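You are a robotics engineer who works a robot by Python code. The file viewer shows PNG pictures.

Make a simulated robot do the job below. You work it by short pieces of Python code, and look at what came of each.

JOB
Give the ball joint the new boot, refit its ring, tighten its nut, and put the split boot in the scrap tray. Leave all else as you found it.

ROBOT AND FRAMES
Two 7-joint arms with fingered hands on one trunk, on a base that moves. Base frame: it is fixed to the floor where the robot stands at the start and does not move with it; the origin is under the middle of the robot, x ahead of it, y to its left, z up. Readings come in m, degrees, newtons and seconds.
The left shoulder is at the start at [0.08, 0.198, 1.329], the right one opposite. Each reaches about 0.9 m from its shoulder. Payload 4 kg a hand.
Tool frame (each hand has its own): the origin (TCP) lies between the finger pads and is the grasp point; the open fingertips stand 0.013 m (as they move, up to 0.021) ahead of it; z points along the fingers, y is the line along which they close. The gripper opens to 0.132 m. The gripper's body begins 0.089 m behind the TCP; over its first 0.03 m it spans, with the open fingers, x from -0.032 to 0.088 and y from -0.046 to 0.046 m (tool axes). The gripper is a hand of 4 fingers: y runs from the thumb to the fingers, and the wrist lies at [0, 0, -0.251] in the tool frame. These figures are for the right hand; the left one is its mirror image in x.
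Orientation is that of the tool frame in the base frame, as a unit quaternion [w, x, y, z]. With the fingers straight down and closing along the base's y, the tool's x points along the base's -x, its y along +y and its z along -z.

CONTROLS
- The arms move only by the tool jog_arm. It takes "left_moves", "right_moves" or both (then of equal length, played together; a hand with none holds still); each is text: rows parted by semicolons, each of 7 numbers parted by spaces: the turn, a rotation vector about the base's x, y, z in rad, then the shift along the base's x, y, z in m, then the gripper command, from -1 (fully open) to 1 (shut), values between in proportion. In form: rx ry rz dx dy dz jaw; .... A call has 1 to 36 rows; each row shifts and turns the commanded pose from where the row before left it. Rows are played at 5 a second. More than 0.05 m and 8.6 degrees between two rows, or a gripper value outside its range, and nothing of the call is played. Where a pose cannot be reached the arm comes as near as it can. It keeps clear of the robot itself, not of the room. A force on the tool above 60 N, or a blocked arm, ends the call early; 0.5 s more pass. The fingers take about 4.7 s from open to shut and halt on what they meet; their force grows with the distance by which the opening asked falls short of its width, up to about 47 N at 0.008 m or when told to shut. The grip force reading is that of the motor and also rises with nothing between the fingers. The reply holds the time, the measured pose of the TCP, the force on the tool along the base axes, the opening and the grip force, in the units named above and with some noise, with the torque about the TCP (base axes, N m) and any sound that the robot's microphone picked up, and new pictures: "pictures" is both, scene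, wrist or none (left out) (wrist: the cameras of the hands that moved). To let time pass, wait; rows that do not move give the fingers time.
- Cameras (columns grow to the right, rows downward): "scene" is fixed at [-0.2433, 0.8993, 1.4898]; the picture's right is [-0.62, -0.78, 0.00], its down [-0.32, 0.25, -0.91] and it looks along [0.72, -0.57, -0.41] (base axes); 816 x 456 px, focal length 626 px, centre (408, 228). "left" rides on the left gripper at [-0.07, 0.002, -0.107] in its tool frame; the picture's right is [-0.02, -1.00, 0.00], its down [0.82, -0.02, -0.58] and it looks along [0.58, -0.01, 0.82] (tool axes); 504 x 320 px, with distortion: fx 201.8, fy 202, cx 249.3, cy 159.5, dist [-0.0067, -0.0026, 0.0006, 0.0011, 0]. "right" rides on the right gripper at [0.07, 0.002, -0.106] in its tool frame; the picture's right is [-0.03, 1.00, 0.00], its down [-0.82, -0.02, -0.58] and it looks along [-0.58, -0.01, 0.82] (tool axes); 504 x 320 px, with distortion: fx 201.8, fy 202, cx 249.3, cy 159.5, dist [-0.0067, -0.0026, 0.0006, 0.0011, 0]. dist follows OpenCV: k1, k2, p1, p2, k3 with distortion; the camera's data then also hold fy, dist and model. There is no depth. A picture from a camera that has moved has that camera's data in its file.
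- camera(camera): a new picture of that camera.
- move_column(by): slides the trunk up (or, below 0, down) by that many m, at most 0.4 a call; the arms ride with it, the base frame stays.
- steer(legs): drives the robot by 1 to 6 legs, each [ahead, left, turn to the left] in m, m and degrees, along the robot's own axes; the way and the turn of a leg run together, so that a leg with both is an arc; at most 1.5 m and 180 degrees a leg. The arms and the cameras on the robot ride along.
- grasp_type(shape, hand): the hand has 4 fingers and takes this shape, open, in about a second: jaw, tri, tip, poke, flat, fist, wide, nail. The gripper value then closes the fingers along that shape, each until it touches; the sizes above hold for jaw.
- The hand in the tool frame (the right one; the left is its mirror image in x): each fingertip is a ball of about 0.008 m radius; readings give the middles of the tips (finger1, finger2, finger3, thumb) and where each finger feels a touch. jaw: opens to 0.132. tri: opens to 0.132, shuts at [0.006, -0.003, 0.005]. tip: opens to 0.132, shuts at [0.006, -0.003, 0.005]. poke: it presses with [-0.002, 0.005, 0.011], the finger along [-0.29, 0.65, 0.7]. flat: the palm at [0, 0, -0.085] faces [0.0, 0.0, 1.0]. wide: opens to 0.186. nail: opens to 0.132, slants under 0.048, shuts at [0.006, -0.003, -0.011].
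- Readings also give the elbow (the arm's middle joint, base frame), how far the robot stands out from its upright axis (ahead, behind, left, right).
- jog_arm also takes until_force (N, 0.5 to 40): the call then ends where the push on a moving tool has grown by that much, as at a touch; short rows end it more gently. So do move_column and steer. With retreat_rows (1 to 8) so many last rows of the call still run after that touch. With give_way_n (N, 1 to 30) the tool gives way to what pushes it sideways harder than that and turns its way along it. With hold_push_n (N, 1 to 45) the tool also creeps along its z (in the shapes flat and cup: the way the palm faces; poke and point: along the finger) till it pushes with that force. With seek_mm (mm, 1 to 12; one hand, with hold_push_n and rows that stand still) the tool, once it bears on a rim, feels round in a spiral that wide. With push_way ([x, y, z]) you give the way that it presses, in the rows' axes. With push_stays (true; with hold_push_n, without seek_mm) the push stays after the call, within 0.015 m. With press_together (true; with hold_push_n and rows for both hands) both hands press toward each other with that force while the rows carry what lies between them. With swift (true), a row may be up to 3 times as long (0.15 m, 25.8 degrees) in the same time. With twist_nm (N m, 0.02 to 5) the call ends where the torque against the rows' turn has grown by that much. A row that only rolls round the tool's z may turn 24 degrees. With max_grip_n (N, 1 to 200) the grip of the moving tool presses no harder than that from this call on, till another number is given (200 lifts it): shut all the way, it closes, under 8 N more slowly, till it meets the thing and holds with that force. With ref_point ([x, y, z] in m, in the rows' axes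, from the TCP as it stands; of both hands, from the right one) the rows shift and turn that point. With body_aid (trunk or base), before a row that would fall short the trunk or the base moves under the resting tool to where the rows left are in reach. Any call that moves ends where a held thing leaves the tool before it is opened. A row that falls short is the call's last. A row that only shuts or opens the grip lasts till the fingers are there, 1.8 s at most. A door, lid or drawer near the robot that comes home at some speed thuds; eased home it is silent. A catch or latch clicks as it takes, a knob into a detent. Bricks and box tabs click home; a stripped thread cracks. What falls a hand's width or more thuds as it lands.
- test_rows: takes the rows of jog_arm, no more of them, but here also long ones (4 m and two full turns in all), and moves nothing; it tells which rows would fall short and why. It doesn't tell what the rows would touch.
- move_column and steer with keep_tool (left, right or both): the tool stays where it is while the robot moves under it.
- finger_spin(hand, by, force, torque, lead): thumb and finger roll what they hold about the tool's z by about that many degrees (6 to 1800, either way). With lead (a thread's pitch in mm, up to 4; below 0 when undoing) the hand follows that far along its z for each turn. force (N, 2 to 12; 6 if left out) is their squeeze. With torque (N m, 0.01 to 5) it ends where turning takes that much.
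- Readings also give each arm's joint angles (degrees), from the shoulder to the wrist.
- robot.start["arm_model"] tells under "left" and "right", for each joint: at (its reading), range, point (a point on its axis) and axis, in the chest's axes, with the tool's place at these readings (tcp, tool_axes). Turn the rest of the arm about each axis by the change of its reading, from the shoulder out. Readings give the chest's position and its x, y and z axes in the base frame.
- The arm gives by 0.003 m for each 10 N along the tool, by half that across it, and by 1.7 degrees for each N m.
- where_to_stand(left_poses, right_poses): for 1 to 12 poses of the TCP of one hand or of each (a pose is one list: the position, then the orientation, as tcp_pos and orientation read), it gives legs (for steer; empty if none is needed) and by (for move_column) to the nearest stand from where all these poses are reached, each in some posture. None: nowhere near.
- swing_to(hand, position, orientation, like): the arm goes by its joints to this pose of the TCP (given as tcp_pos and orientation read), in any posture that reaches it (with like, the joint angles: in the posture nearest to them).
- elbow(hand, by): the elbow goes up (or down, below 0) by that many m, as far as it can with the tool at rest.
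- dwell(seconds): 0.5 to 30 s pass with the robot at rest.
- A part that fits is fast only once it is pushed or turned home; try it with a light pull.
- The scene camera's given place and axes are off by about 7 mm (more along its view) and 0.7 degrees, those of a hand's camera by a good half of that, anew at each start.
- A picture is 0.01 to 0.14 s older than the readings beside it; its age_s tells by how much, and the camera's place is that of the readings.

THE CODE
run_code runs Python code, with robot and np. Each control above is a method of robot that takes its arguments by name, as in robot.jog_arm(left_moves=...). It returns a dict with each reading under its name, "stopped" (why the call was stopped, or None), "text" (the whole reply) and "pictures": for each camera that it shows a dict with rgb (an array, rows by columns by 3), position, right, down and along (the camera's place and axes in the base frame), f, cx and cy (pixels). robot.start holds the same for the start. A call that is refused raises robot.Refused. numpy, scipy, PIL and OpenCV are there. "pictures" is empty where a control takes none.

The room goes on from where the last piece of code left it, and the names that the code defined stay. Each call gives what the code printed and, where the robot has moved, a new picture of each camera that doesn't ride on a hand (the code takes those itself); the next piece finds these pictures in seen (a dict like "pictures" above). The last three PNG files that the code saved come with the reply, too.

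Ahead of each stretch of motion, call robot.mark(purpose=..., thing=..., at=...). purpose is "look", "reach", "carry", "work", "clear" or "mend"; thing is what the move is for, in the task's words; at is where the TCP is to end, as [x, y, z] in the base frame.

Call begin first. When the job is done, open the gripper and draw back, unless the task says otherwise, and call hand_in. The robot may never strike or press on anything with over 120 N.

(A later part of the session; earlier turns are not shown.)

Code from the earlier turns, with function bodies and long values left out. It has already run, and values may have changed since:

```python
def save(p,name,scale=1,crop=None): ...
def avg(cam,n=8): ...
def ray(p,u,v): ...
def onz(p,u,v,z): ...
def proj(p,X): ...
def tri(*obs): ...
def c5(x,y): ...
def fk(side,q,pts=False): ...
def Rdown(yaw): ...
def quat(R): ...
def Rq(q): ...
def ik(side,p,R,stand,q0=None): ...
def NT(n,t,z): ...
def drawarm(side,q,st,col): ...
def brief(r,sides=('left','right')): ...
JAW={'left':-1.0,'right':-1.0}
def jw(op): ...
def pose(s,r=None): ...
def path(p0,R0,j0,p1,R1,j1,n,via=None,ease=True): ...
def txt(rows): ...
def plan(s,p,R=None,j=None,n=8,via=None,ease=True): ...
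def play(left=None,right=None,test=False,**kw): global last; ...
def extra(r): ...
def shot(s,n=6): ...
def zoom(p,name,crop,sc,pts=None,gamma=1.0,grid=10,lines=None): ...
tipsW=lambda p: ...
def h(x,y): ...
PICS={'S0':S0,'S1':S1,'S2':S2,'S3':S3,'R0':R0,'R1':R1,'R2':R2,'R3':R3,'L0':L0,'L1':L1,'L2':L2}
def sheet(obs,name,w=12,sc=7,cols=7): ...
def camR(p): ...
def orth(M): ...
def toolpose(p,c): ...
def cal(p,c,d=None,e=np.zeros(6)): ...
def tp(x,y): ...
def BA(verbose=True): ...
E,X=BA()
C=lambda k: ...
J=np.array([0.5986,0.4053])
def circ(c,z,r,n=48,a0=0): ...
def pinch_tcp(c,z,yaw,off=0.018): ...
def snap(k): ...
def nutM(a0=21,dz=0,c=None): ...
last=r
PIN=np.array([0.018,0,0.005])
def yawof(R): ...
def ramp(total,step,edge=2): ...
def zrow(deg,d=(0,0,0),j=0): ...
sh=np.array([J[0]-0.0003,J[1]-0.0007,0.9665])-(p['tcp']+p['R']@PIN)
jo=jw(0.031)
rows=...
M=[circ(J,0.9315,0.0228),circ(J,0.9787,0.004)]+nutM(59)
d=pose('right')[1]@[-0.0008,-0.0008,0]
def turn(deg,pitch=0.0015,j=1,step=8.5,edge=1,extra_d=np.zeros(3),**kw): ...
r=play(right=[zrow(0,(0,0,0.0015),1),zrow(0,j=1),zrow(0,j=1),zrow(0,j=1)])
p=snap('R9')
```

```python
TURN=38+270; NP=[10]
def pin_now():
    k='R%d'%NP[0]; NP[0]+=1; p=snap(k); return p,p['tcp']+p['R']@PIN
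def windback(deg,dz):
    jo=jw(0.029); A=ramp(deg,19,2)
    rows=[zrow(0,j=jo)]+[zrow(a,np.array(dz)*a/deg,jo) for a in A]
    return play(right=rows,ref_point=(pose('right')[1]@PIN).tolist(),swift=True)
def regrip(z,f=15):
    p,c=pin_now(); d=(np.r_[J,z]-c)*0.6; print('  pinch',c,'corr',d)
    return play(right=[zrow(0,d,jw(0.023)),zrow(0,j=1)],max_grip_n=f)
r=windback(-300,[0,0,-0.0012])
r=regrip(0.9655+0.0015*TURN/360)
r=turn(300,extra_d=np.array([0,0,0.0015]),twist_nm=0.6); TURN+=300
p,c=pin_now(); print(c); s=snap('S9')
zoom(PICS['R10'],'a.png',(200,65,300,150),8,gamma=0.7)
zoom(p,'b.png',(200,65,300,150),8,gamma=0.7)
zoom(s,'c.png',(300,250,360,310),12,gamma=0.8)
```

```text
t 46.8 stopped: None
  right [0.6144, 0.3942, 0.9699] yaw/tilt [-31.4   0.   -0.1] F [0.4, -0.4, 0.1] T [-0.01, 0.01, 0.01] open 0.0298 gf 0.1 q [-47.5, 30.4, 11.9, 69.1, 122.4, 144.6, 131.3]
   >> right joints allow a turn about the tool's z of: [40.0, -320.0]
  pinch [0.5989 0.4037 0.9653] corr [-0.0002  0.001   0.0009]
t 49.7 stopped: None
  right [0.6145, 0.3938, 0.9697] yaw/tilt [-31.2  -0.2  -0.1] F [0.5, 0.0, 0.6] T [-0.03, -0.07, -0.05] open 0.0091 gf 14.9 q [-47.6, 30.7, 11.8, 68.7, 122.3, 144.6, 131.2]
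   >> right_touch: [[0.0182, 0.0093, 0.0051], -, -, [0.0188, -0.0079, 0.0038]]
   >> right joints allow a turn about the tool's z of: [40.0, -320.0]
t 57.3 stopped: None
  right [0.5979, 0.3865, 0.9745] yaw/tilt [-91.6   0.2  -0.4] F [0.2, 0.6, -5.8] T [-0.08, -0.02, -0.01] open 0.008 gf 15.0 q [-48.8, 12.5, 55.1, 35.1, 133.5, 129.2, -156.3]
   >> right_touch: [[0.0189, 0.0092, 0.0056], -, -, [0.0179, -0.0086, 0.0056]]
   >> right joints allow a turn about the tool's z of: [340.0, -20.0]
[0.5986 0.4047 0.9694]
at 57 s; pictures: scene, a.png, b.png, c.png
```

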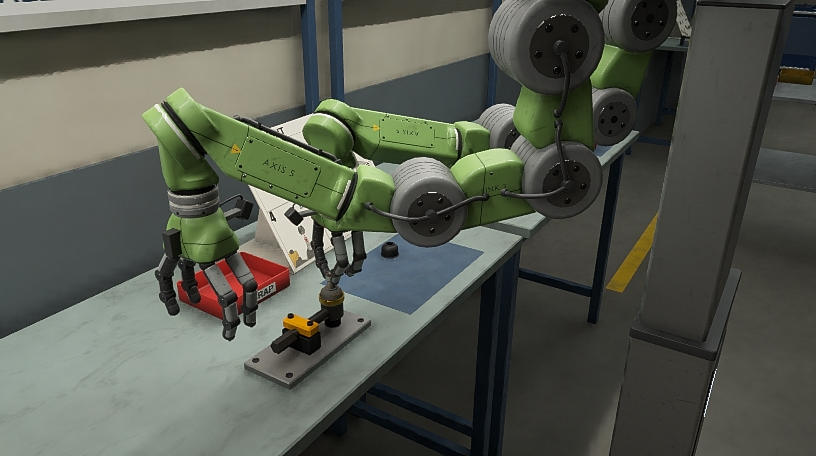

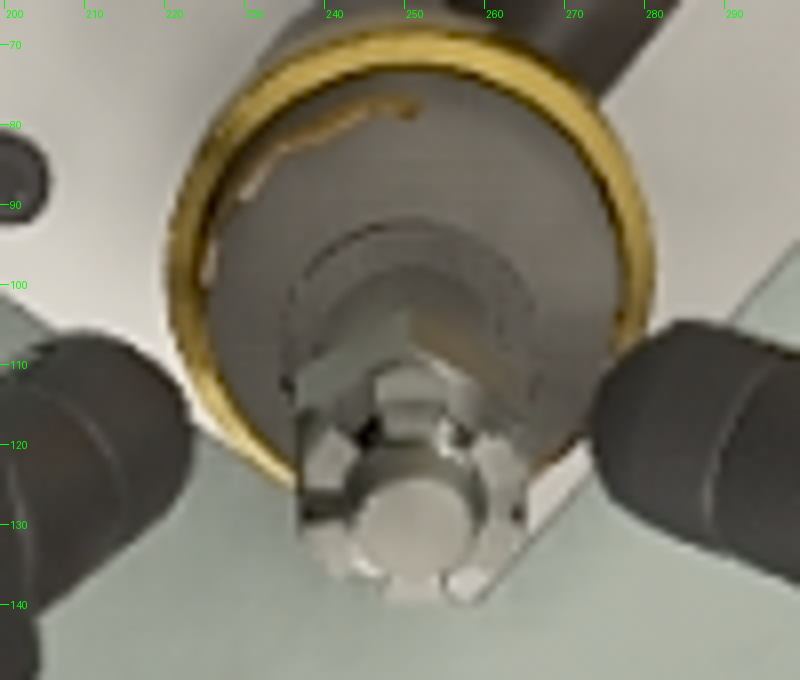

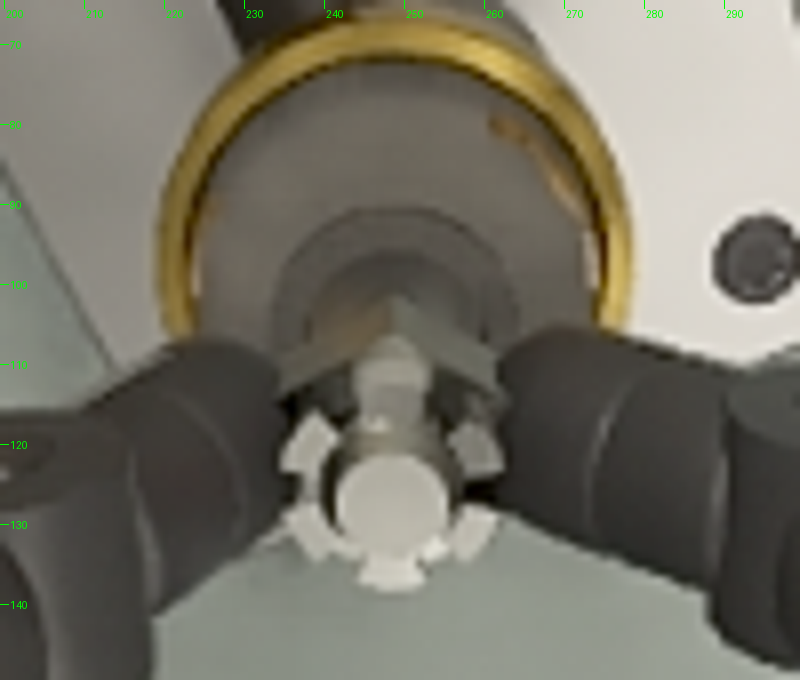

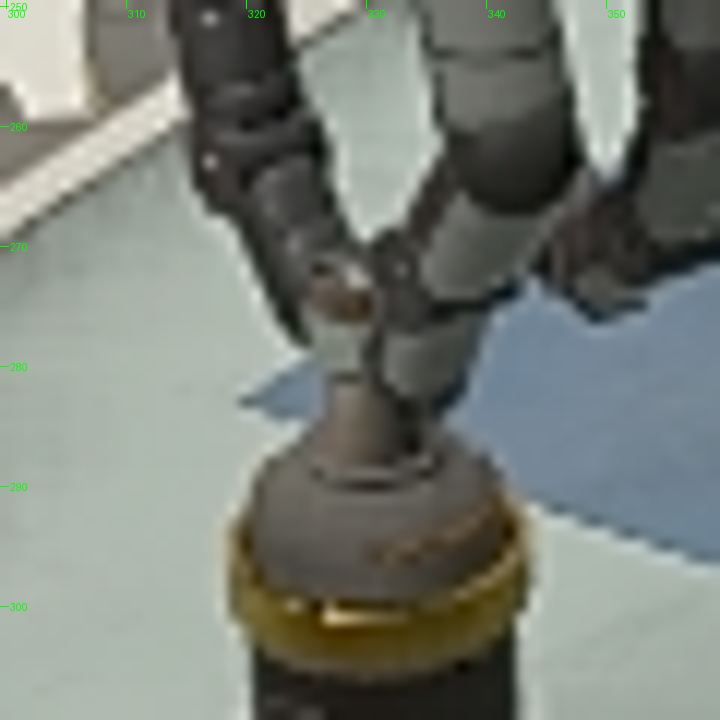

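```python
def undo_stroke():
    global TURN
    r=windback(-300,[0,0,-0.0008])
    if r['stopped']: return False
    r=regrip(0.9655+0.0015*TURN/360)
    r=turn(300,extra_d=np.array([0,0,0.0012]),twist_nm=0.6); TURN+=300
    p,c=pin_now(); print('TURN',TURN,c)
    return r['stopped'] is None and r['right_force'][2]<-2.2
ok=undo_stroke(); 
zoom(PICS['R%d'%(NP[0]-1)],'a.png',(200,65,300,150),8,gamma=0.7)
if ok: ok=undo_stroke()
s=snap('S9')
zoom(PICS['R%d'%(NP[0]-1)],'b.png',(200,65,300,150),8,gamma=0.7)
zoom(s,'c.png',(300,250,360,310),12,gamma=0.8)
```

```text
t 63.7 stopped: None
  right [0.6144, 0.3955, 0.973] yaw/tilt [-31.3   0.1  -0.1] F [-0.5, -0.4, -0.4] T [-0.03, 0.01, 0.01] open 0.0297 gf 0.1 q [-47.5, 31.1, 11.4, 69.1, 121.7, 145.6, 130.5]
   >> right joints allow a turn about the tool's z of: [40.0, -320.0]
  pinch [0.5995 0.4053 0.9687] corr [-0.0005 -0.     -0.0004]
t 66.2 stopped: None
  right [0.6135, 0.395, 0.974] yaw/tilt [-31.4   0.   -0.1] F [1.6, 0.5, 0.0] T [0.01, -0.03, -0.05] open 0.0095 gf 14.9 q [-47.6, 31.1, 11.3, 69.2, 121.7, 145.5, 130.6]
   >> right_touch: [[0.0189, 0.0092, 0.0044], -, -, [0.0181, -0.0075, 0.0046]]
   >> right joints allow a turn about the tool's z of: [40.0, -320.0]
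t 73.9 stopped: None
  right [0.5987, 0.3863, 0.9762] yaw/tilt [-91.3  -0.1  -0.6] F [2.1, 1.8, -2.6] T [-0.07, -0.03, -0.05] open 0.0085 gf 15.5 q [-49.0, 12.7, 54.9, 35.3, 132.9, 129.8, -156.7]
   >> right_touch: [[0.0197, 0.009, 0.0046], -, -, [0.0179, -0.0086, 0.0041]]
   >> right joints allow a turn about the tool's z of: [340.0, -20.0]
TURN 908 [0.5991 0.4053 0.9712]
t 79.3 stopped: None
  right [0.6117, 0.395, 0.9756] yaw/tilt [-31.7  -0.3  -0.2] F [-0.1, 0.3, 0.2] T [-0.05, 0.04, 0.02] open 0.0283 gf 0.0 q [-47.8, 31.1, 11.3, 69.7, 120.7, 146.6, 130.1]
   >> right joints allow a turn about the tool's z of: [40.0, -320.0]
  pinch [0.5972 0.4042 0.9714] corr [ 0.0008  0.0007 -0.0012]
t 81.1 stopped: None
  right [0.6148, 0.3972, 0.9741] yaw/tilt [-31.4  -0.2  -0.2] F [1.3, 2.0, -0.3] T [0.0, -0.03, -0.08] open 0.0126 gf 15.2 q [-47.7, 31.7, 10.8, 69.2, 121.3, 145.8, 130.5]
   >> right_touch: [[0.0197, 0.0076, 0.0049], -, -, [0.0182, -0.0094, 0.0038]]
   >> right joints allow a turn about the tool's z of: [40.0, -320.0]
t 88.7 stopped: None
  right [0.6003, 0.3874, 0.9765] yaw/tilt [-91.9  -0.1  -0.6] F [4.5, -1.3, -1.8] T [-0.04, 0.0, -0.08] open 0.0107 gf 14.8 q [-48.9, 13.3, 54.2, 35.6, 132.6, 130.1, -156.5]
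   >> right_touch: [[0.0189, 0.0069, 0.0051], -, -, [0.0177, -0.0095, 0.0039]]
   >> right joints allow a turn about the tool's z of: [340.0, -20.0]
TURN 1208 [0.6011 0.4057 0.9717]
at 89 s; pictures: scene, a.png, b.png, c.png
```

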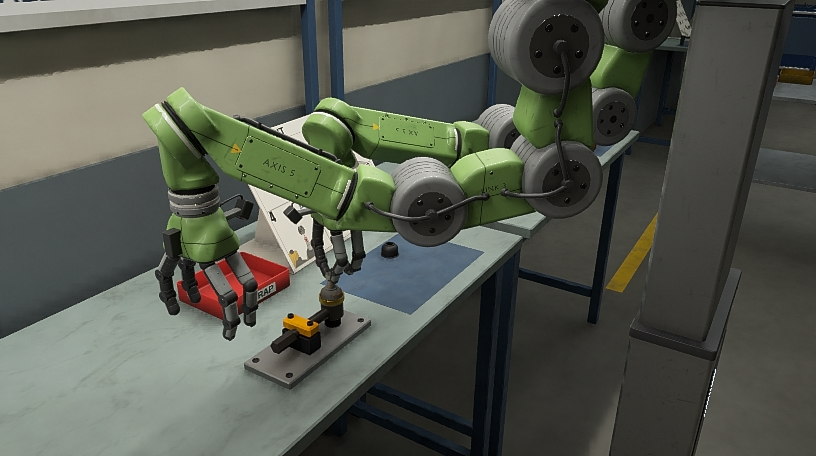

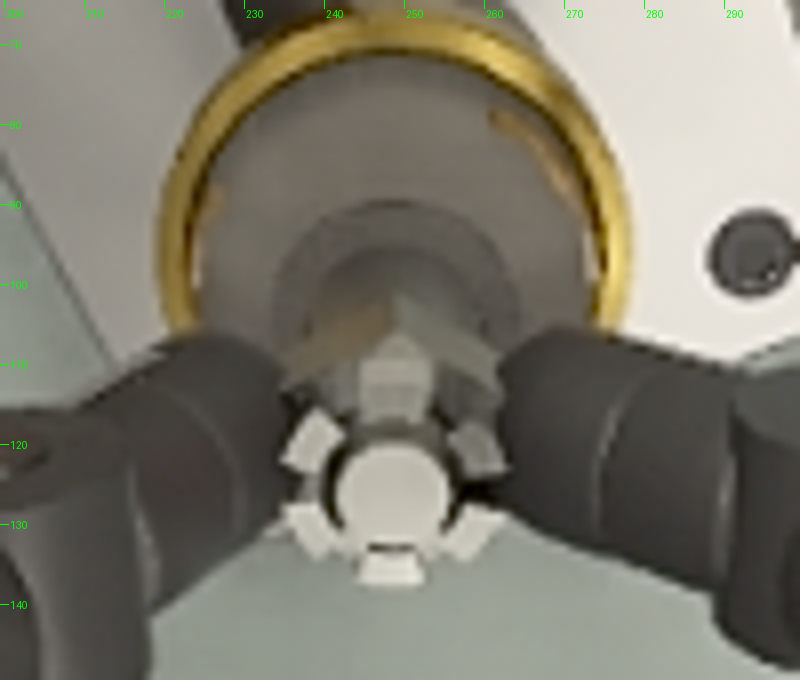

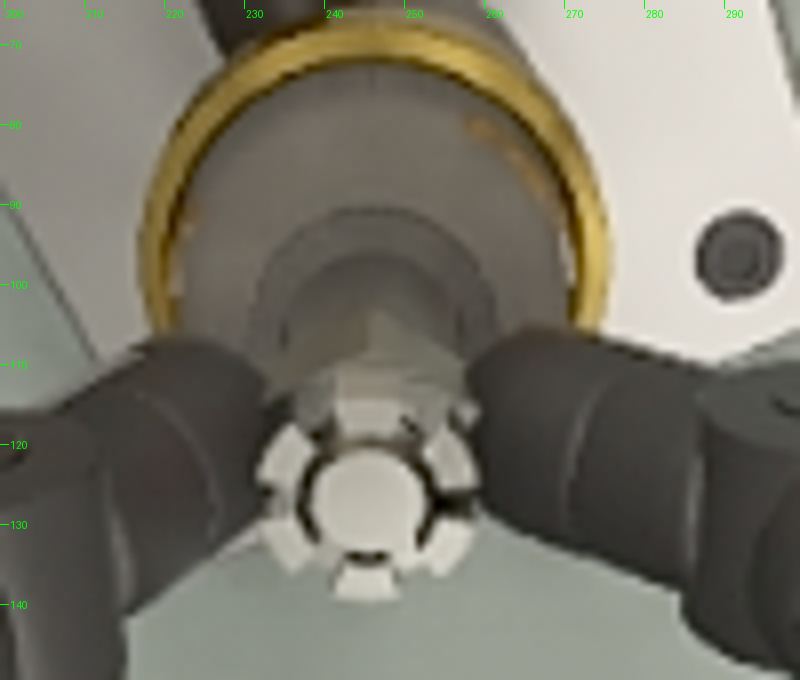

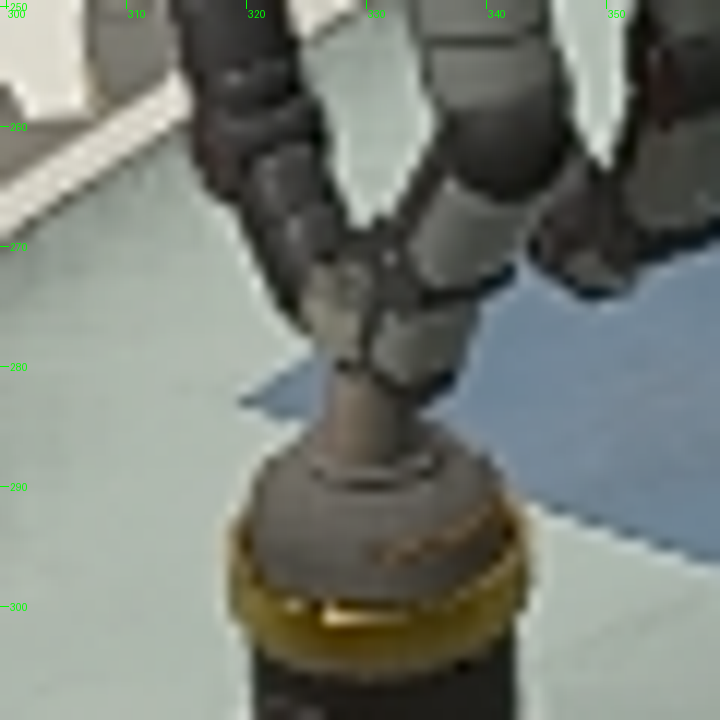

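```python
r=play(right=[zrow(0,(-0.001,0,0.001),1),zrow(0,(-0.001,0,0.001),1),zrow(0,(0,0,0.0005),1),zrow(0,j=1),zrow(0,j=1),zrow(0,j=1)]); print(r['right_fingertips'])
p,c=pin_now(); print(c)
zoom(p,'b.png',(200,65,300,150),8,gamma=0.7)
```

```text
t 90.3 stopped: None
  right [0.5994, 0.3862, 0.9794] yaw/tilt [-91.9  -0.2  -0.7] F [6.2, 1.8, -5.8] T [-0.09, -0.07, -0.14] open 0.0099 gf 15.5 q [-49.0, 12.8, 54.9, 35.7, 132.1, 130.6, -156.8]
   >> left_mean force: [-0.09, -0.15, 0.04]
   >> right_mean force: [6.52, 1.97, -5.59]
   >> right_touch: [[0.019, 0.0083, 0.0061], -, -, [0.0174, -0.0092, 0.0042]]
   >> right joints allow a turn about the tool's z of: [350.0, -20.0]
[[0.0178, 0.0128, 0.006], [-0.0177, 0.005, 0.0035], [-0.0181, -0.0054, 0.0042], [0.0188, -0.0153, 0.0044]]
[0.5999 0.4047 0.974 ]
at 90 s; pictures: scene, b.png
```

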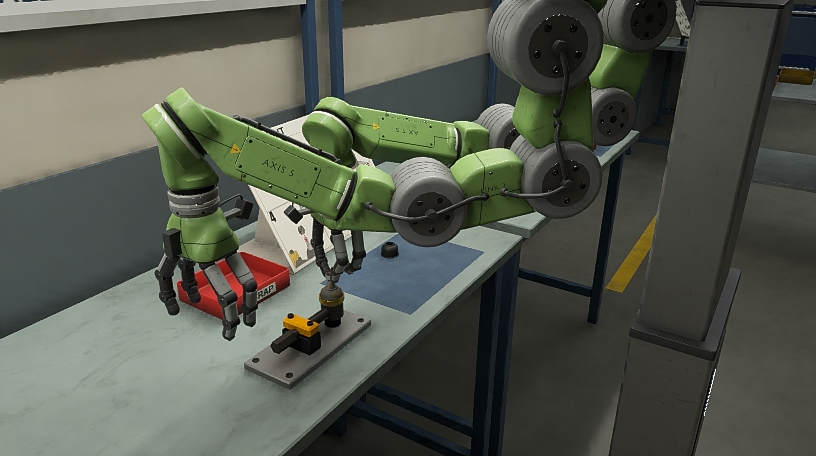

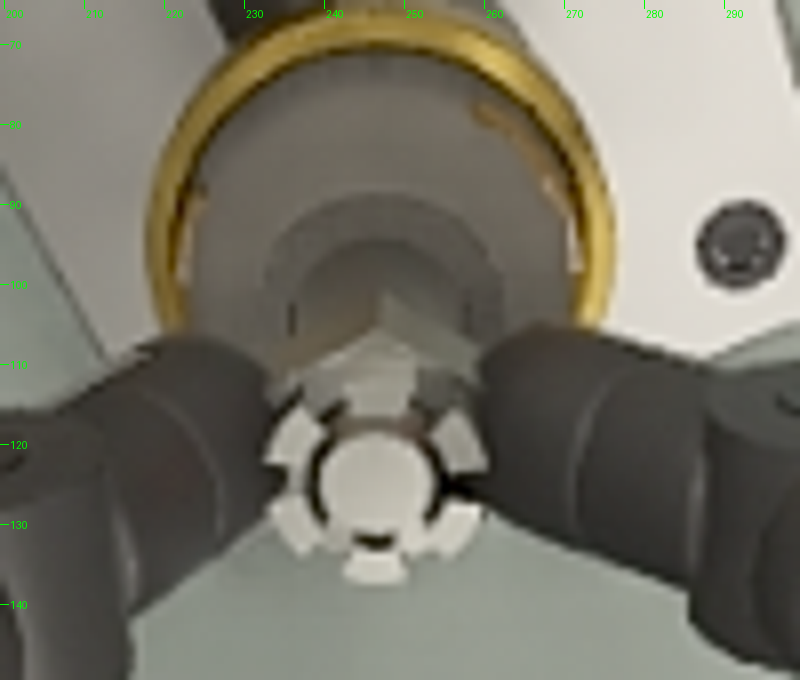

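```python
from scipy.ndimage import map_coordinates, gaussian_filter
def ringfit(p,c0,z=0.9315,span=100,show=None):
    a=p['rgb'].astype(float); Y=gaussian_filter((a[...,0]+a[...,1])/2-a[...,2],0.6)
    az=np.arctan2(*(p['position'][:2]-c0)[::-1])+np.radians(np.linspace(-span,span,60))
    def samp(c,r):
        uv=proj(p,np.c_[c[0]+r*np.cos(az),c[1]+r*np.sin(az),np.full(len(az),z)]); return map_coordinates(Y,[uv[:,1],uv[:,0]],order=1)
    def sc(c): return np.mean(np.sqrt(np.maximum(samp(c,0.0208),0))-0.5*np.sqrt(np.maximum(samp(c,0.0186),0))-0.5*np.sqrt(np.maximum(samp(c,0.0230),0)))
    c=np.array(c0,float)
    for st,n in ((0.001,4),(0.0002,5)):
        G=[c+np.array([i,j])*st for i in range(-n,n+1) for j in range(-n,n+1)]; c=G[int(np.argmax([sc(g) for g in G]))]
    return c
for k in ['R4','R5','R6','R7','R8','R9']+['R%d'%i for i in range(10,NP[0])]:
    p=C(k); c=ringfit(p,J); pin=p['tcp']+p['R']@PIN
    print(k,round(yawof(p['R'])),(c-J)*1000,'axis in tool',(p['R'].T@(np.r_[c,pin[2]]-p['tcp']))[:2]*1000)
```

```text
R4 141 [0.2 0.6] axis in tool [16.898  -0.2041]
R5 -130 [ 0.  -1.4] axis in tool [7.0157 5.3646]
R6 -2 [1.4 0. ] axis in tool [16.046  -0.5357]
R7 -1 [1.4 0.2] axis in tool [17.0935  1.4319]
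R8 -91 [ 0.2 -1. ] axis in tool [17.068   1.2518]
R9 -91 [ 0.  -0.8] axis in tool [17.1658  1.2713]
R10 -31 [ 1.6 -0.2] axis in tool [17.6399  1.8895]
R11 -92 [ 0.4 -1. ] axis in tool [17.5821  0.4005]
R12 -31 [1.8 0.4] axis in tool [17.4098  0.809 ]
R13 -91 [ 1.  -0.4] axis in tool [17.5926  0.4666]
R14 -32 [ 1.4 -0.8] axis in tool [15.8406  1.7435]
R15 -92 [ 1.2 -1. ] axis in tool [16.5999 -1.2883]
R16 -92 [ 0.6 -1.2] axis in tool [17.3519 -0.6671]
at 90 s; pictures: none, as the robot has not moved
```

```python
J=np.array([0.5992,0.4053])
def axis_now():
    p,c=pin_now(); a=np.r_[ringfit(p,J),c[2]]+p['R']@[0.0009,0,0]
    return p,c,a
def turn(deg,pitch=0.0015,j=1,step=8.5,edge=1,extra_d=np.zeros(3),ref=None,**kw):
    A=ramp(deg,step,edge) if abs(deg)<290 else np.full(36,deg/36)
    if ref is None:
        p,c,a=axis_now(); ref=a-p['tcp']; print('  pivot in tool',p['R'].T@ref*1000)
    return play(right=[zrow(a,np.array([0,0,a/360*pitch])+extra_d*a/deg,j) for a in A],ref_point=list(map(float,ref)),**kw)
def windback(deg,z):
    p,c,a=axis_now(); F=np.array(last['right_force'])
    d=np.r_[a[:2],z]-c+F*[0.00015,0.00015,0.0003]; print('  shift',d*1000)
    jo=jw(0.029); A=ramp(deg,19,2)
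    rows=[zrow(0,j=jo)]+[zrow(x,d*x/deg,jo) for x in A]
    return play(right=rows,ref_point=(p['R']@PIN).tolist(),swift=True)
def regrip(z,f=15):
    p,c,a=axis_now(); d=(np.r_[a[:2],z]-c); print('  pinch',c,'off',d*1000)
    d=d*0.6 if np.linalg.norm(d)>0.0012 else d*0
    return play(right=[zrow(0,d,jw(0.023)),zrow(0,j=1)],max_grip_n=f)
def undo_stroke():
    global TURN
    z=0.9657+0.0015*TURN/360
    r=windback(-300,z)
    if r['stopped']: return False
    r=regrip(z)
    r=turn(300,extra_d=np.array([0,0,0.0017]),twist_nm=0.6); TURN+=300
    p,c=pin_now(); print('TURN',TURN,c)
    return r['stopped'] is None and r['right_force'][2]<-2.2
ok=undo_stroke()
s=snap('S9')
zoom(PICS['R%d'%(NP[0]-3)],'a.png',(200,65,300,150),8,gamma=0.7)
zoom(PICS['R%d'%(NP[0]-1)],'b.png',(200,65,300,150),8,gamma=0.7)
zoom(s,'c.png',(300,250,360,310),12,gamma=0.8)
```

```text
shift [ 0.2717  0.544  -5.0337]
t 96.6 stopped: None
  right [0.6118, 0.396, 0.9744] yaw/tilt [-31.7   0.1  -0.2] F [-0.1, -0.2, 0.1] T [0.02, 0.0, 0.0] open 0.0301 gf 0.2 q [-47.8, 31.8, 10.4, 69.7, 121.1, 146.3, 130.6]
   >> right joints allow a turn about the tool's z of: [40.0, -320.0]
  pinch [0.5968 0.4055 0.9695] off [ 2.2283 -0.8998  1.1996]
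t 98.7 stopped: None
  right [0.6128, 0.3968, 0.975] yaw/tilt [-31.6   0.1  -0.2] F [0.8, 1.3, -0.3] T [0.01, 0.0, -0.05] open 0.0107 gf 15.4 q [-47.7, 31.7, 10.6, 69.7, 120.9, 146.5, 130.1]
   >> right_touch: [[0.0195, 0.0082, 0.0057], -, -, [0.0188, -0.0076, 0.0036]]
   >> right joints allow a turn about the tool's z of: [40.0, -320.0]
  pivot in tool [17.0907  0.2703  5.0017]
t 106.5 stopped: None
  right [0.5978, 0.3864, 0.98] yaw/tilt [-91.6   0.   -0.2] F [1.3, 1.0, -0.9] T [-0.03, -0.08, -0.04] open 0.0102 gf 15.5 q [-48.8, 12.8, 55.1, 35.8, 132.6, 130.5, -157.1]
   >> right_touch: [[0.0192, 0.0091, 0.004], -, -, [0.0191, -0.0084, 0.0042]]
   >> right joints allow a turn about the tool's z of: [340.0, -20.0]
TURN 1508 [0.5994 0.4052 0.9752]
at 106 s; pictures: scene, a.png, b.png, c.png
```

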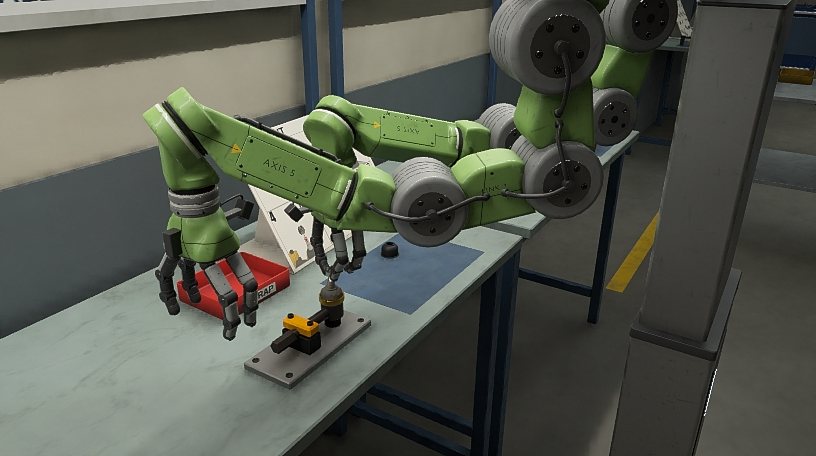

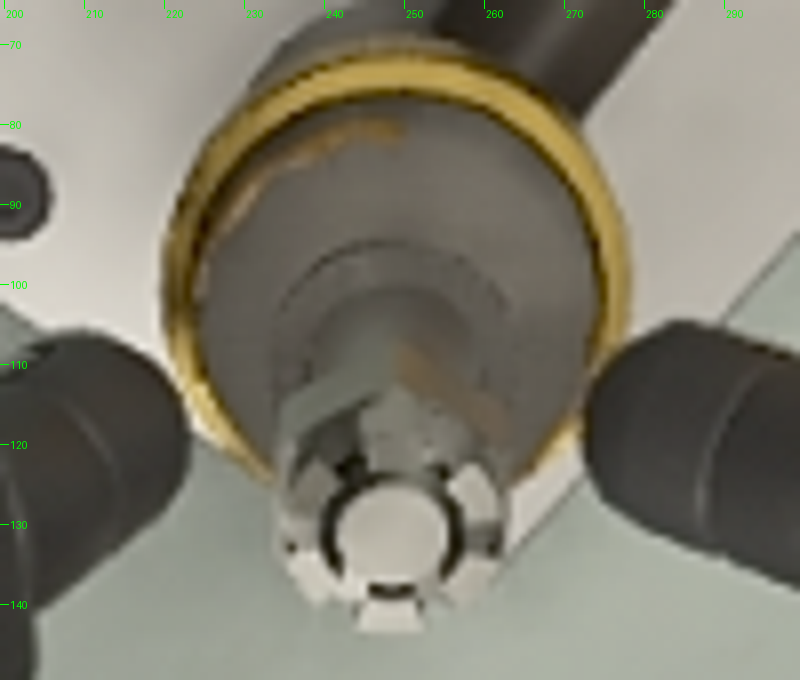

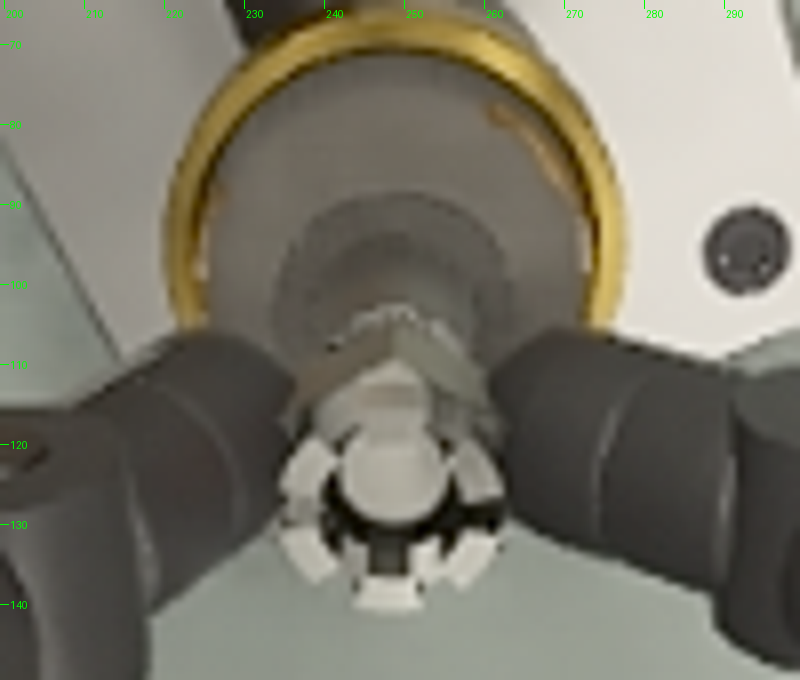

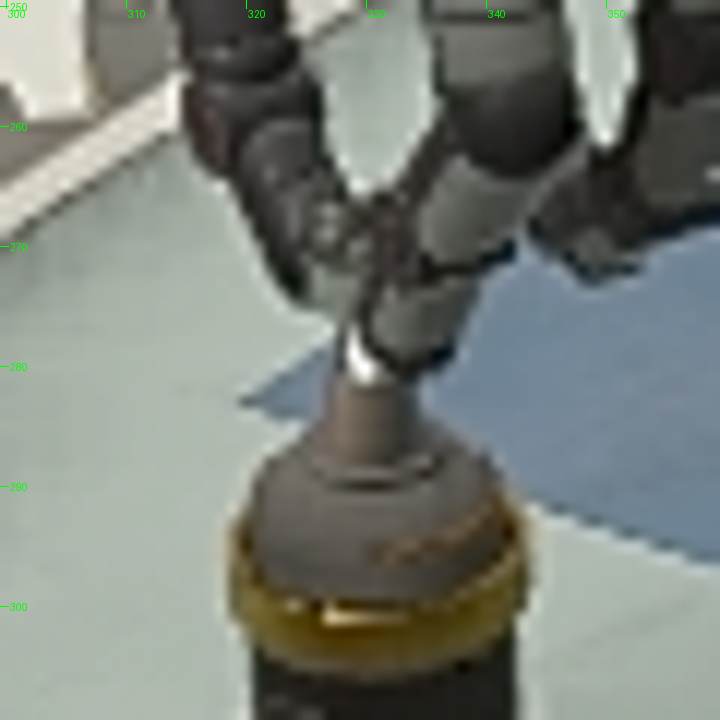

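```python
NUTREF=C('R%d'%(NP[0]-1))
RPARK=NT(0.69,-0.35,1.02)
robot.mark(purpose='carry',thing='nut',at=RPARK.tolist())
r=play(right=[zrow(0,(0,0,dz),1) for dz in (0.002,0.003,0.004,0.004,0.004,0.004)],until_force=5); print(r['right_fingertips'])
p,c=pin_now(); print(c); s=snap('S9')
zoom(p,'b.png',(200,50,300,150),8,gamma=0.7)
zoom(s,'c.png',(300,240,360,310),12,gamma=0.8)
```

```text
t 108.2 stopped: None
  right [0.5975, 0.3868, 1.0008] yaw/tilt [-91.6   0.1  -0.2] F [0.3, -0.2, -0.8] T [-0.01, 0.02, -0.02] open 0.0102 gf 14.6 q [-48.8, 12.8, 58.3, 34.4, 130.2, 134.1, -159.4]
   >> right_touch: [[0.0181, 0.0089, 0.0044], -, -, [0.018, -0.0085, 0.0042]]
   >> right joints allow a turn about the tool's z of: [350.0, -20.0]
[[0.0181, 0.0143, 0.0041], [-0.0182, 0.0058, 0.0037], [-0.0181, -0.0056, 0.0039], [0.0175, -0.0124, 0.0032]]
[0.5991 0.4049 0.9962]
at 108 s; pictures: scene, b.png, c.png
```

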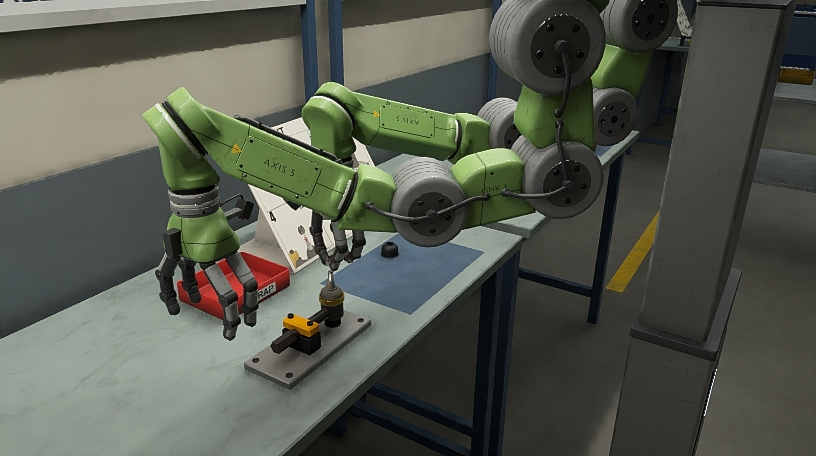

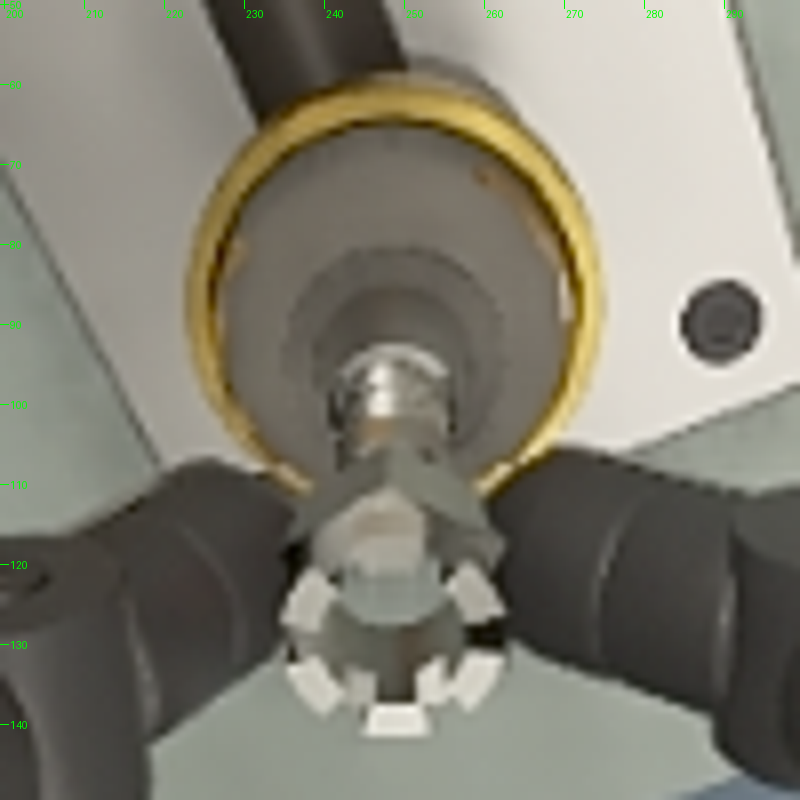

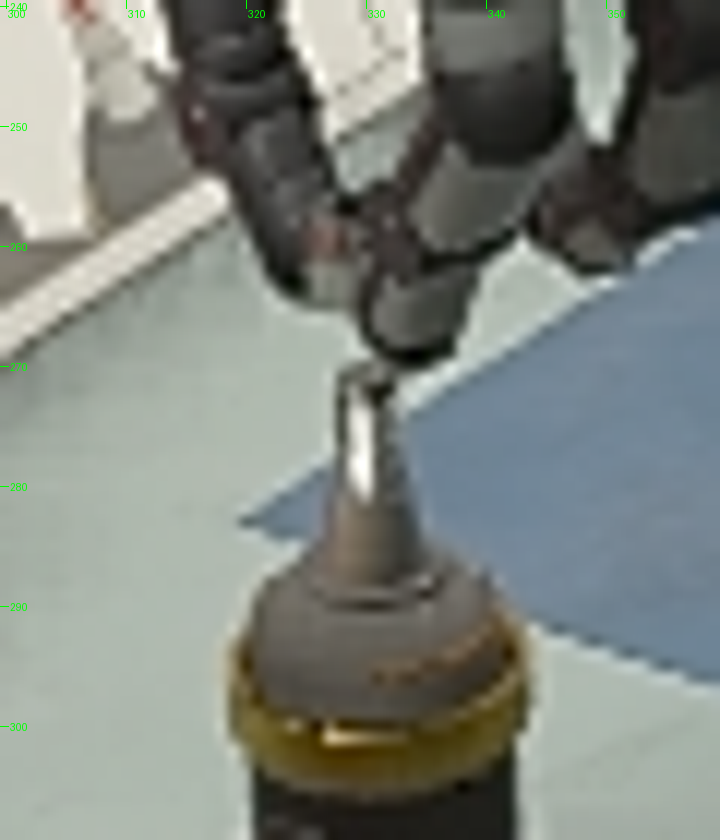

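```python
NUTHOVER=p
robot.mark(purpose='reach',thing='ring',at=[J[0],J[1],0.9325])
rr=plan('right',RPARK,Rdown(185),1,17,via=[NT(0.69,0.10,1.03)])
hov=np.r_[J,1.002]
rl=[np.r_[np.zeros(6),JAW['left']]]*2+plan('left',hov,Rdown(-35),jw(0.056),15,via=[hov+[0,0,0.04]])
play(rl,rr,test=True)
```

```text
every row is in reach
left fingertips at the last pose, as now bent (base frame): [[0.645, 0.438, 0.997], [0.615, 0.459, 0.997], [0.554, 0.372, 0.998], [0.584, 0.351, 0.997]]
right fingertips at the last pose, as now bent (base frame): [[0.789, -0.103, 1.016], [0.752, -0.097, 1.016], [0.751, -0.087, 1.016], [0.786, -0.076, 1.016]]
at 108 s; pictures: scene
```

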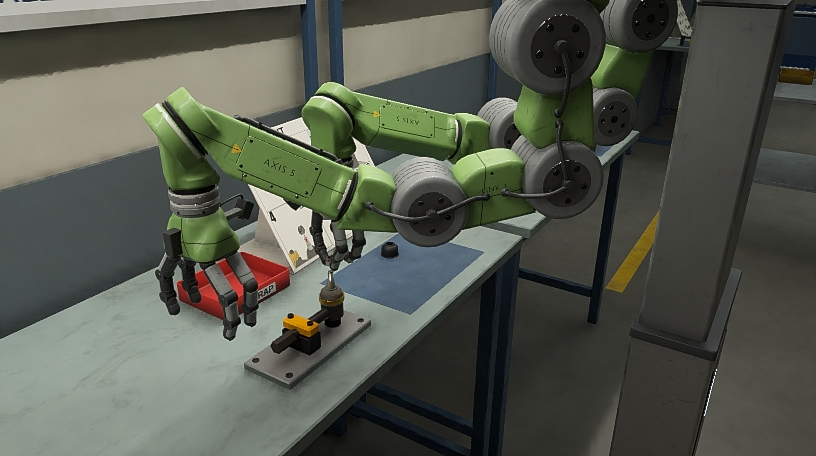

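```python
r=play(rl,rr); print(r['left_fingertips'])
p=snap('L3');s=snap('S10');q=snap('R50'); print(p['tcp'],ringfit(p,J))
M=[circ(J,0.9315,0.0225),circ(J,0.9787,0.004)]
zoom(p,'a.png',(150,40,350,220),5,pts=proj(p,np.vstack([tipsW(p)]+[X[k] for k in ('s1','s3','s4','k1','k2')])),lines=[proj(p,m) for m in M],gamma=0.8)
zoom(q,'b.png',(200,50,300,150),6,gamma=0.7)
```

```text
t 112.1 stopped: None
  left [0.5992, 0.4037, 1.0039] yaw/tilt [-35.1   0.3  -0. ] F [-0.5, 0.0, -0.2] T [0.01, 0.0, 0.01] open 0.0559 gf 0.0 q [1.0, -37.8, 87.7, 62.0, 58.9, -146.6, 93.1]
  right [0.7691, -0.0934, 1.0193] yaw/tilt [-175.    -0.2    0. ] F [-0.1, 0.5, 0.0] T [0.02, 0.02, 0.04] open 0.0102 gf 15.1 q [20.2, -34.6, 89.1, 59.6, 117.7, 150.6, -157.6]
   >> right_touch: [[0.0194, 0.009, 0.0031], -, -, [0.0181, -0.0079, 0.0036]]
   >> left joints allow a turn about the tool's z of: [280.0, -80.0]
   >> right joints allow a turn about the tool's z of: [340.0, -20.0]
[[-0.0173, 0.0361, 0.0055], [0.0185, 0.0355, 0.0057], [0.0177, -0.0357, 0.0061], [-0.0172, -0.0356, 0.0052]]
[0.6008 0.404  1.0031] [0.599  0.4053]
at 112 s; pictures: scene, a.png, b.png
```

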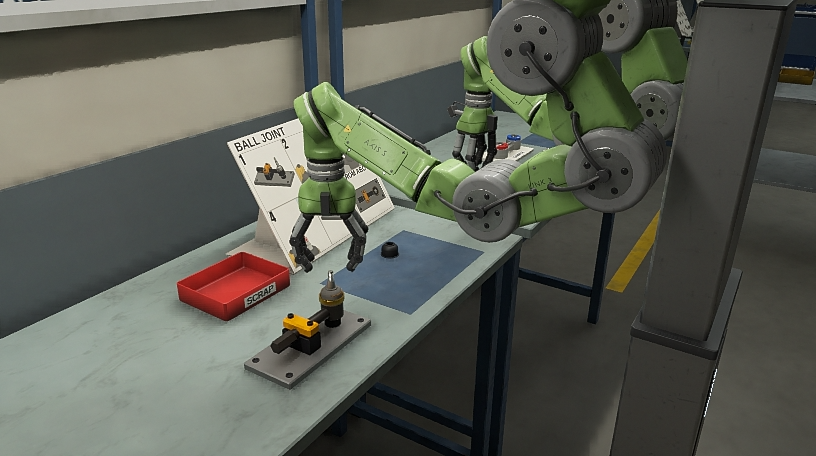

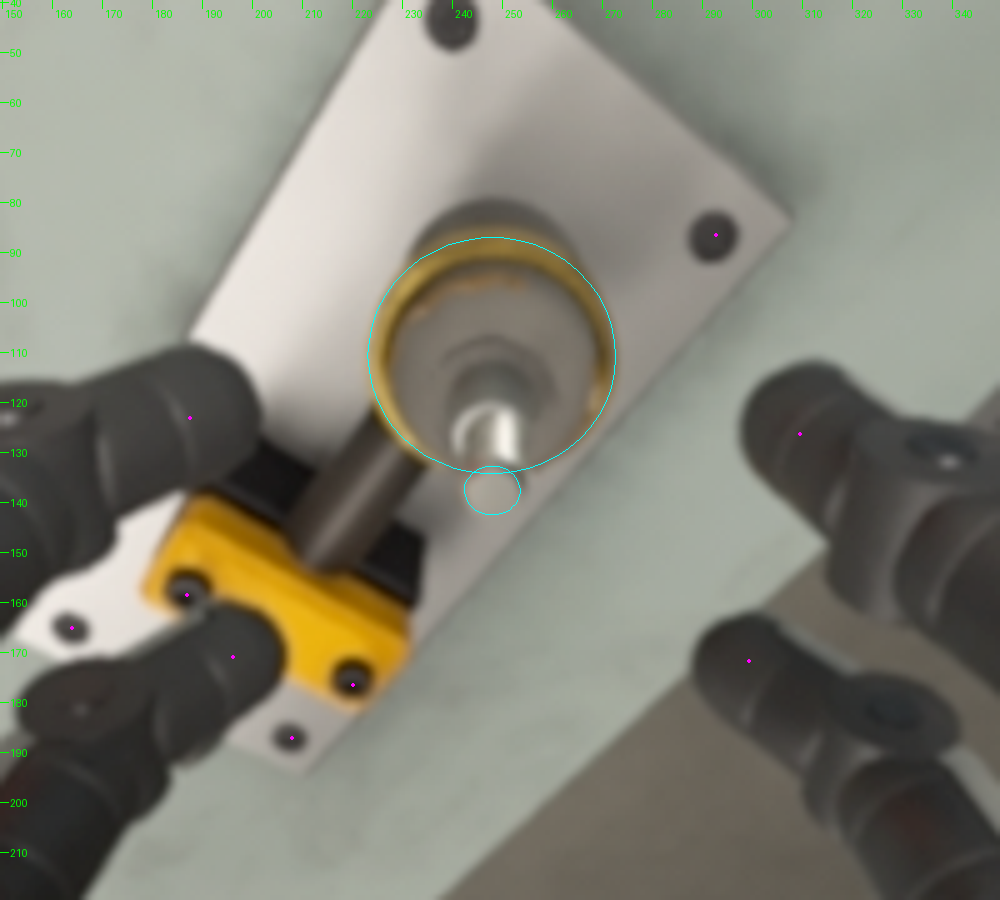

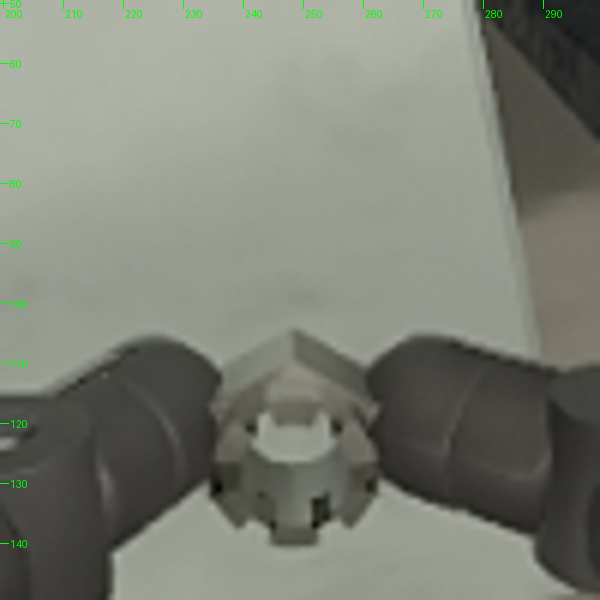

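```python
def est(s,k=None):
    k=k or '%s%d'%(s[0].upper(),100+NP[0]); NP[0]+=1; return snap(k)
def plan2(s,p,tgt,R=None,j=None,n=8,via=None,ease=True):
    j=JAW[s] if j is None else j
    return path(p['tcp'],p['R'],JAW[s],np.array(tgt,float),p['R'] if R is None else R,j,n,via,ease)
tgt=np.r_[J+[-0.0004,0.0002],0.9332]
r=play(left=plan2('left',p,tgt,Rdown(-35),jw(0.048),7))
p=est('left');s=snap('S11'); print(p['tcp'],ringfit(p,J))
zoom(p,'a.png',(170,80,330,210),6,pts=proj(p,tipsW(p)),lines=[proj(p,m) for m in M],gamma=0.8)
zoom(s,'b.png',(290,255,370,325),11,pts=proj(s,tipsW(p)),gamma=0.7)
```

```text
t 114.8 stopped: None
  left [0.5978, 0.4068, 0.9323] yaw/tilt [-35.1   0.3  -0. ] F [0.2, 0.6, -0.3] T [-0.01, 0.02, 0.02] open 0.0487 gf 0.1 q [1.6, -34.0, 73.1, 65.8, 48.8, -132.8, 82.3]
   >> right_touch: [[0.0194, 0.0092, 0.0037], -, -, [0.0188, -0.0083, 0.0045]]
   >> left joints allow a turn about the tool's z of: [280.0, -100.0]
[0.5981 0.407  0.9322] [0.5988 0.4053]
at 115 s; pictures: scene, a.png, b.png
```

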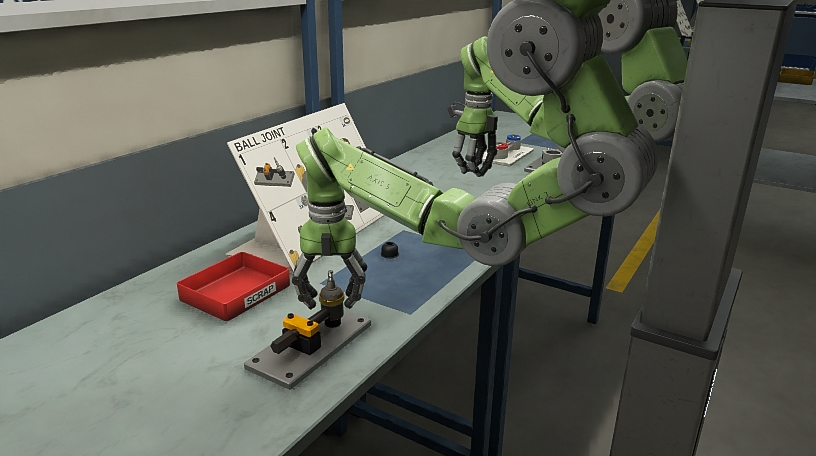

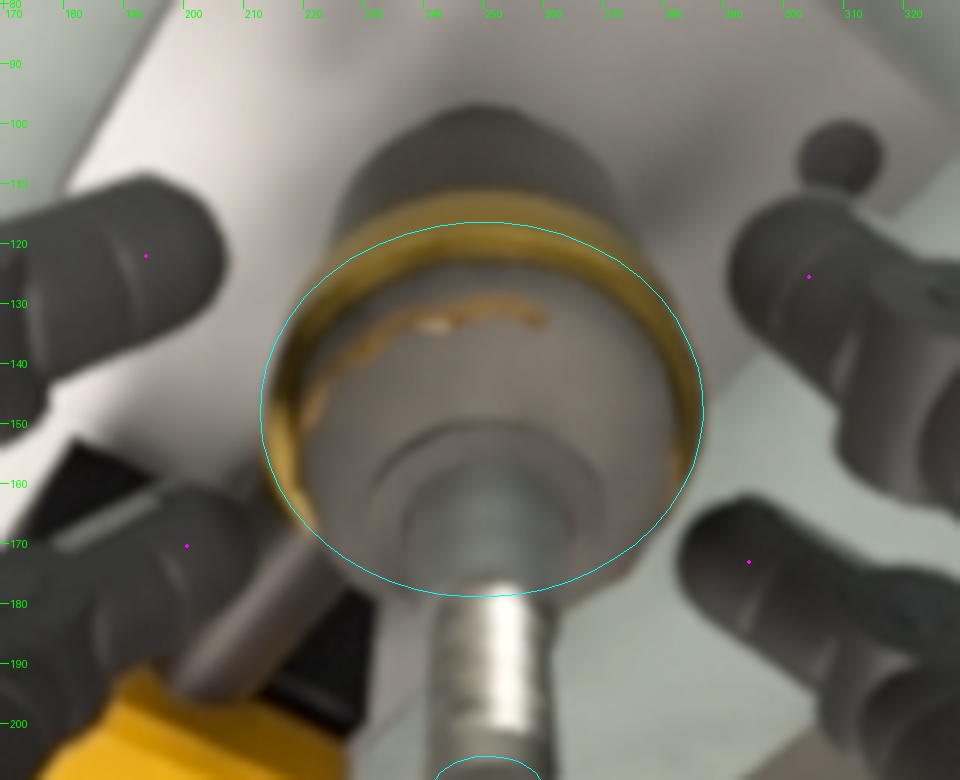

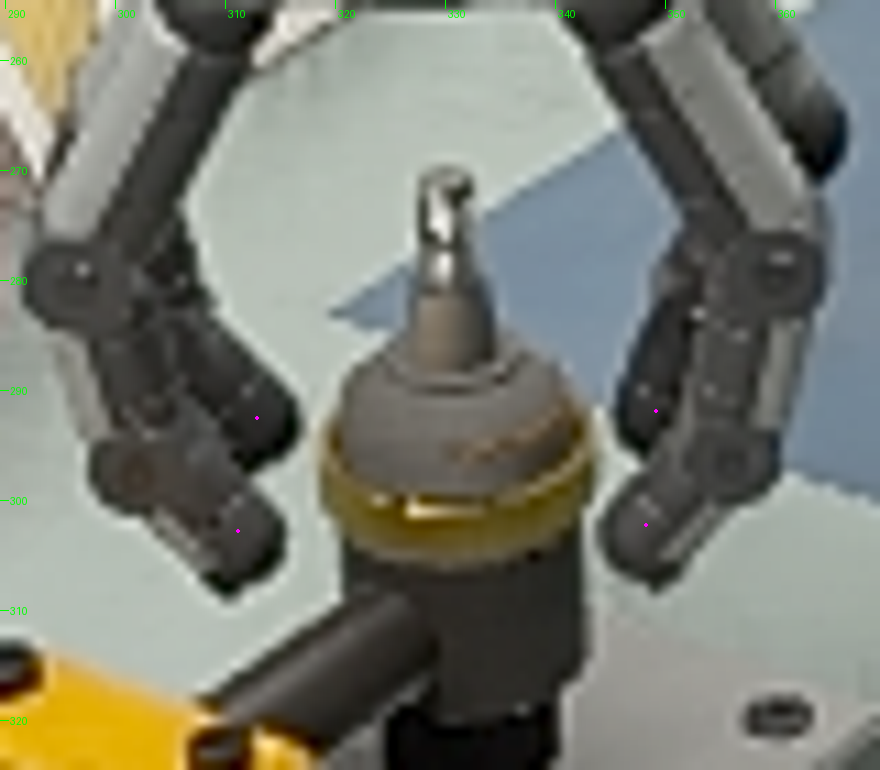

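```python
r=play(left=[zrow(0,(0.0004,-0.0006,0.0004),jw(0.042)),zrow(0,(0.0004,-0.0006,0.0004),jw(0.036)),zrow(0,j=1),zrow(0,j=1),zrow(0,j=1)],max_grip_n=22); print(r['left_fingertips'],r['right_gripper_force'])
p=est('left');s=snap('S11'); print(p['tcp'],ringfit(p,J)); RINGREF=p
zoom(p,'a.png',(170,80,330,210),6,pts=proj(p,tipsW(p)),lines=[proj(p,m) for m in M],gamma=0.8)
zoom(s,'b.png',(290,255,370,325),11,pts=proj(s,tipsW(p)),gamma=0.7)
```

```text
t 116.6 stopped: None
  left [0.5988, 0.4059, 0.932] yaw/tilt [-35.2   0.3  -0. ] F [-0.5, 0.9, -2.1] T [-0.03, 0.02, 0.0] open 0.0321 gf 15.7 q [1.4, -34.0, 73.3, 65.7, 48.8, -132.9, 82.6]
   >> left_mean force: [-0.66, 0.81, -0.24]
   >> left_touch: [[-0.0158, 0.0173, 0.0034], [0.014, 0.0136, 0.002], [0.0148, -0.0161, 0.0029], [-0.0157, -0.0179, 0.004]]
   >> right_mean force: [0.0, -0.09, -0.01]
   >> right_touch: [[0.019, 0.009, 0.0039], -, -, [0.0183, -0.0082, 0.0043]]
   >> left joints allow a turn about the tool's z of: [280.0, -90.0]
[[-0.0181, 0.0214, 0.0044], [0.0178, 0.0176, 0.0031], [0.0176, -0.0192, 0.0029], [-0.0189, -0.021, 0.0041]] 14.6
[0.5989 0.4058 0.9325] [0.5988 0.4051]
at 117 s; pictures: scene, a.png, b.png
```

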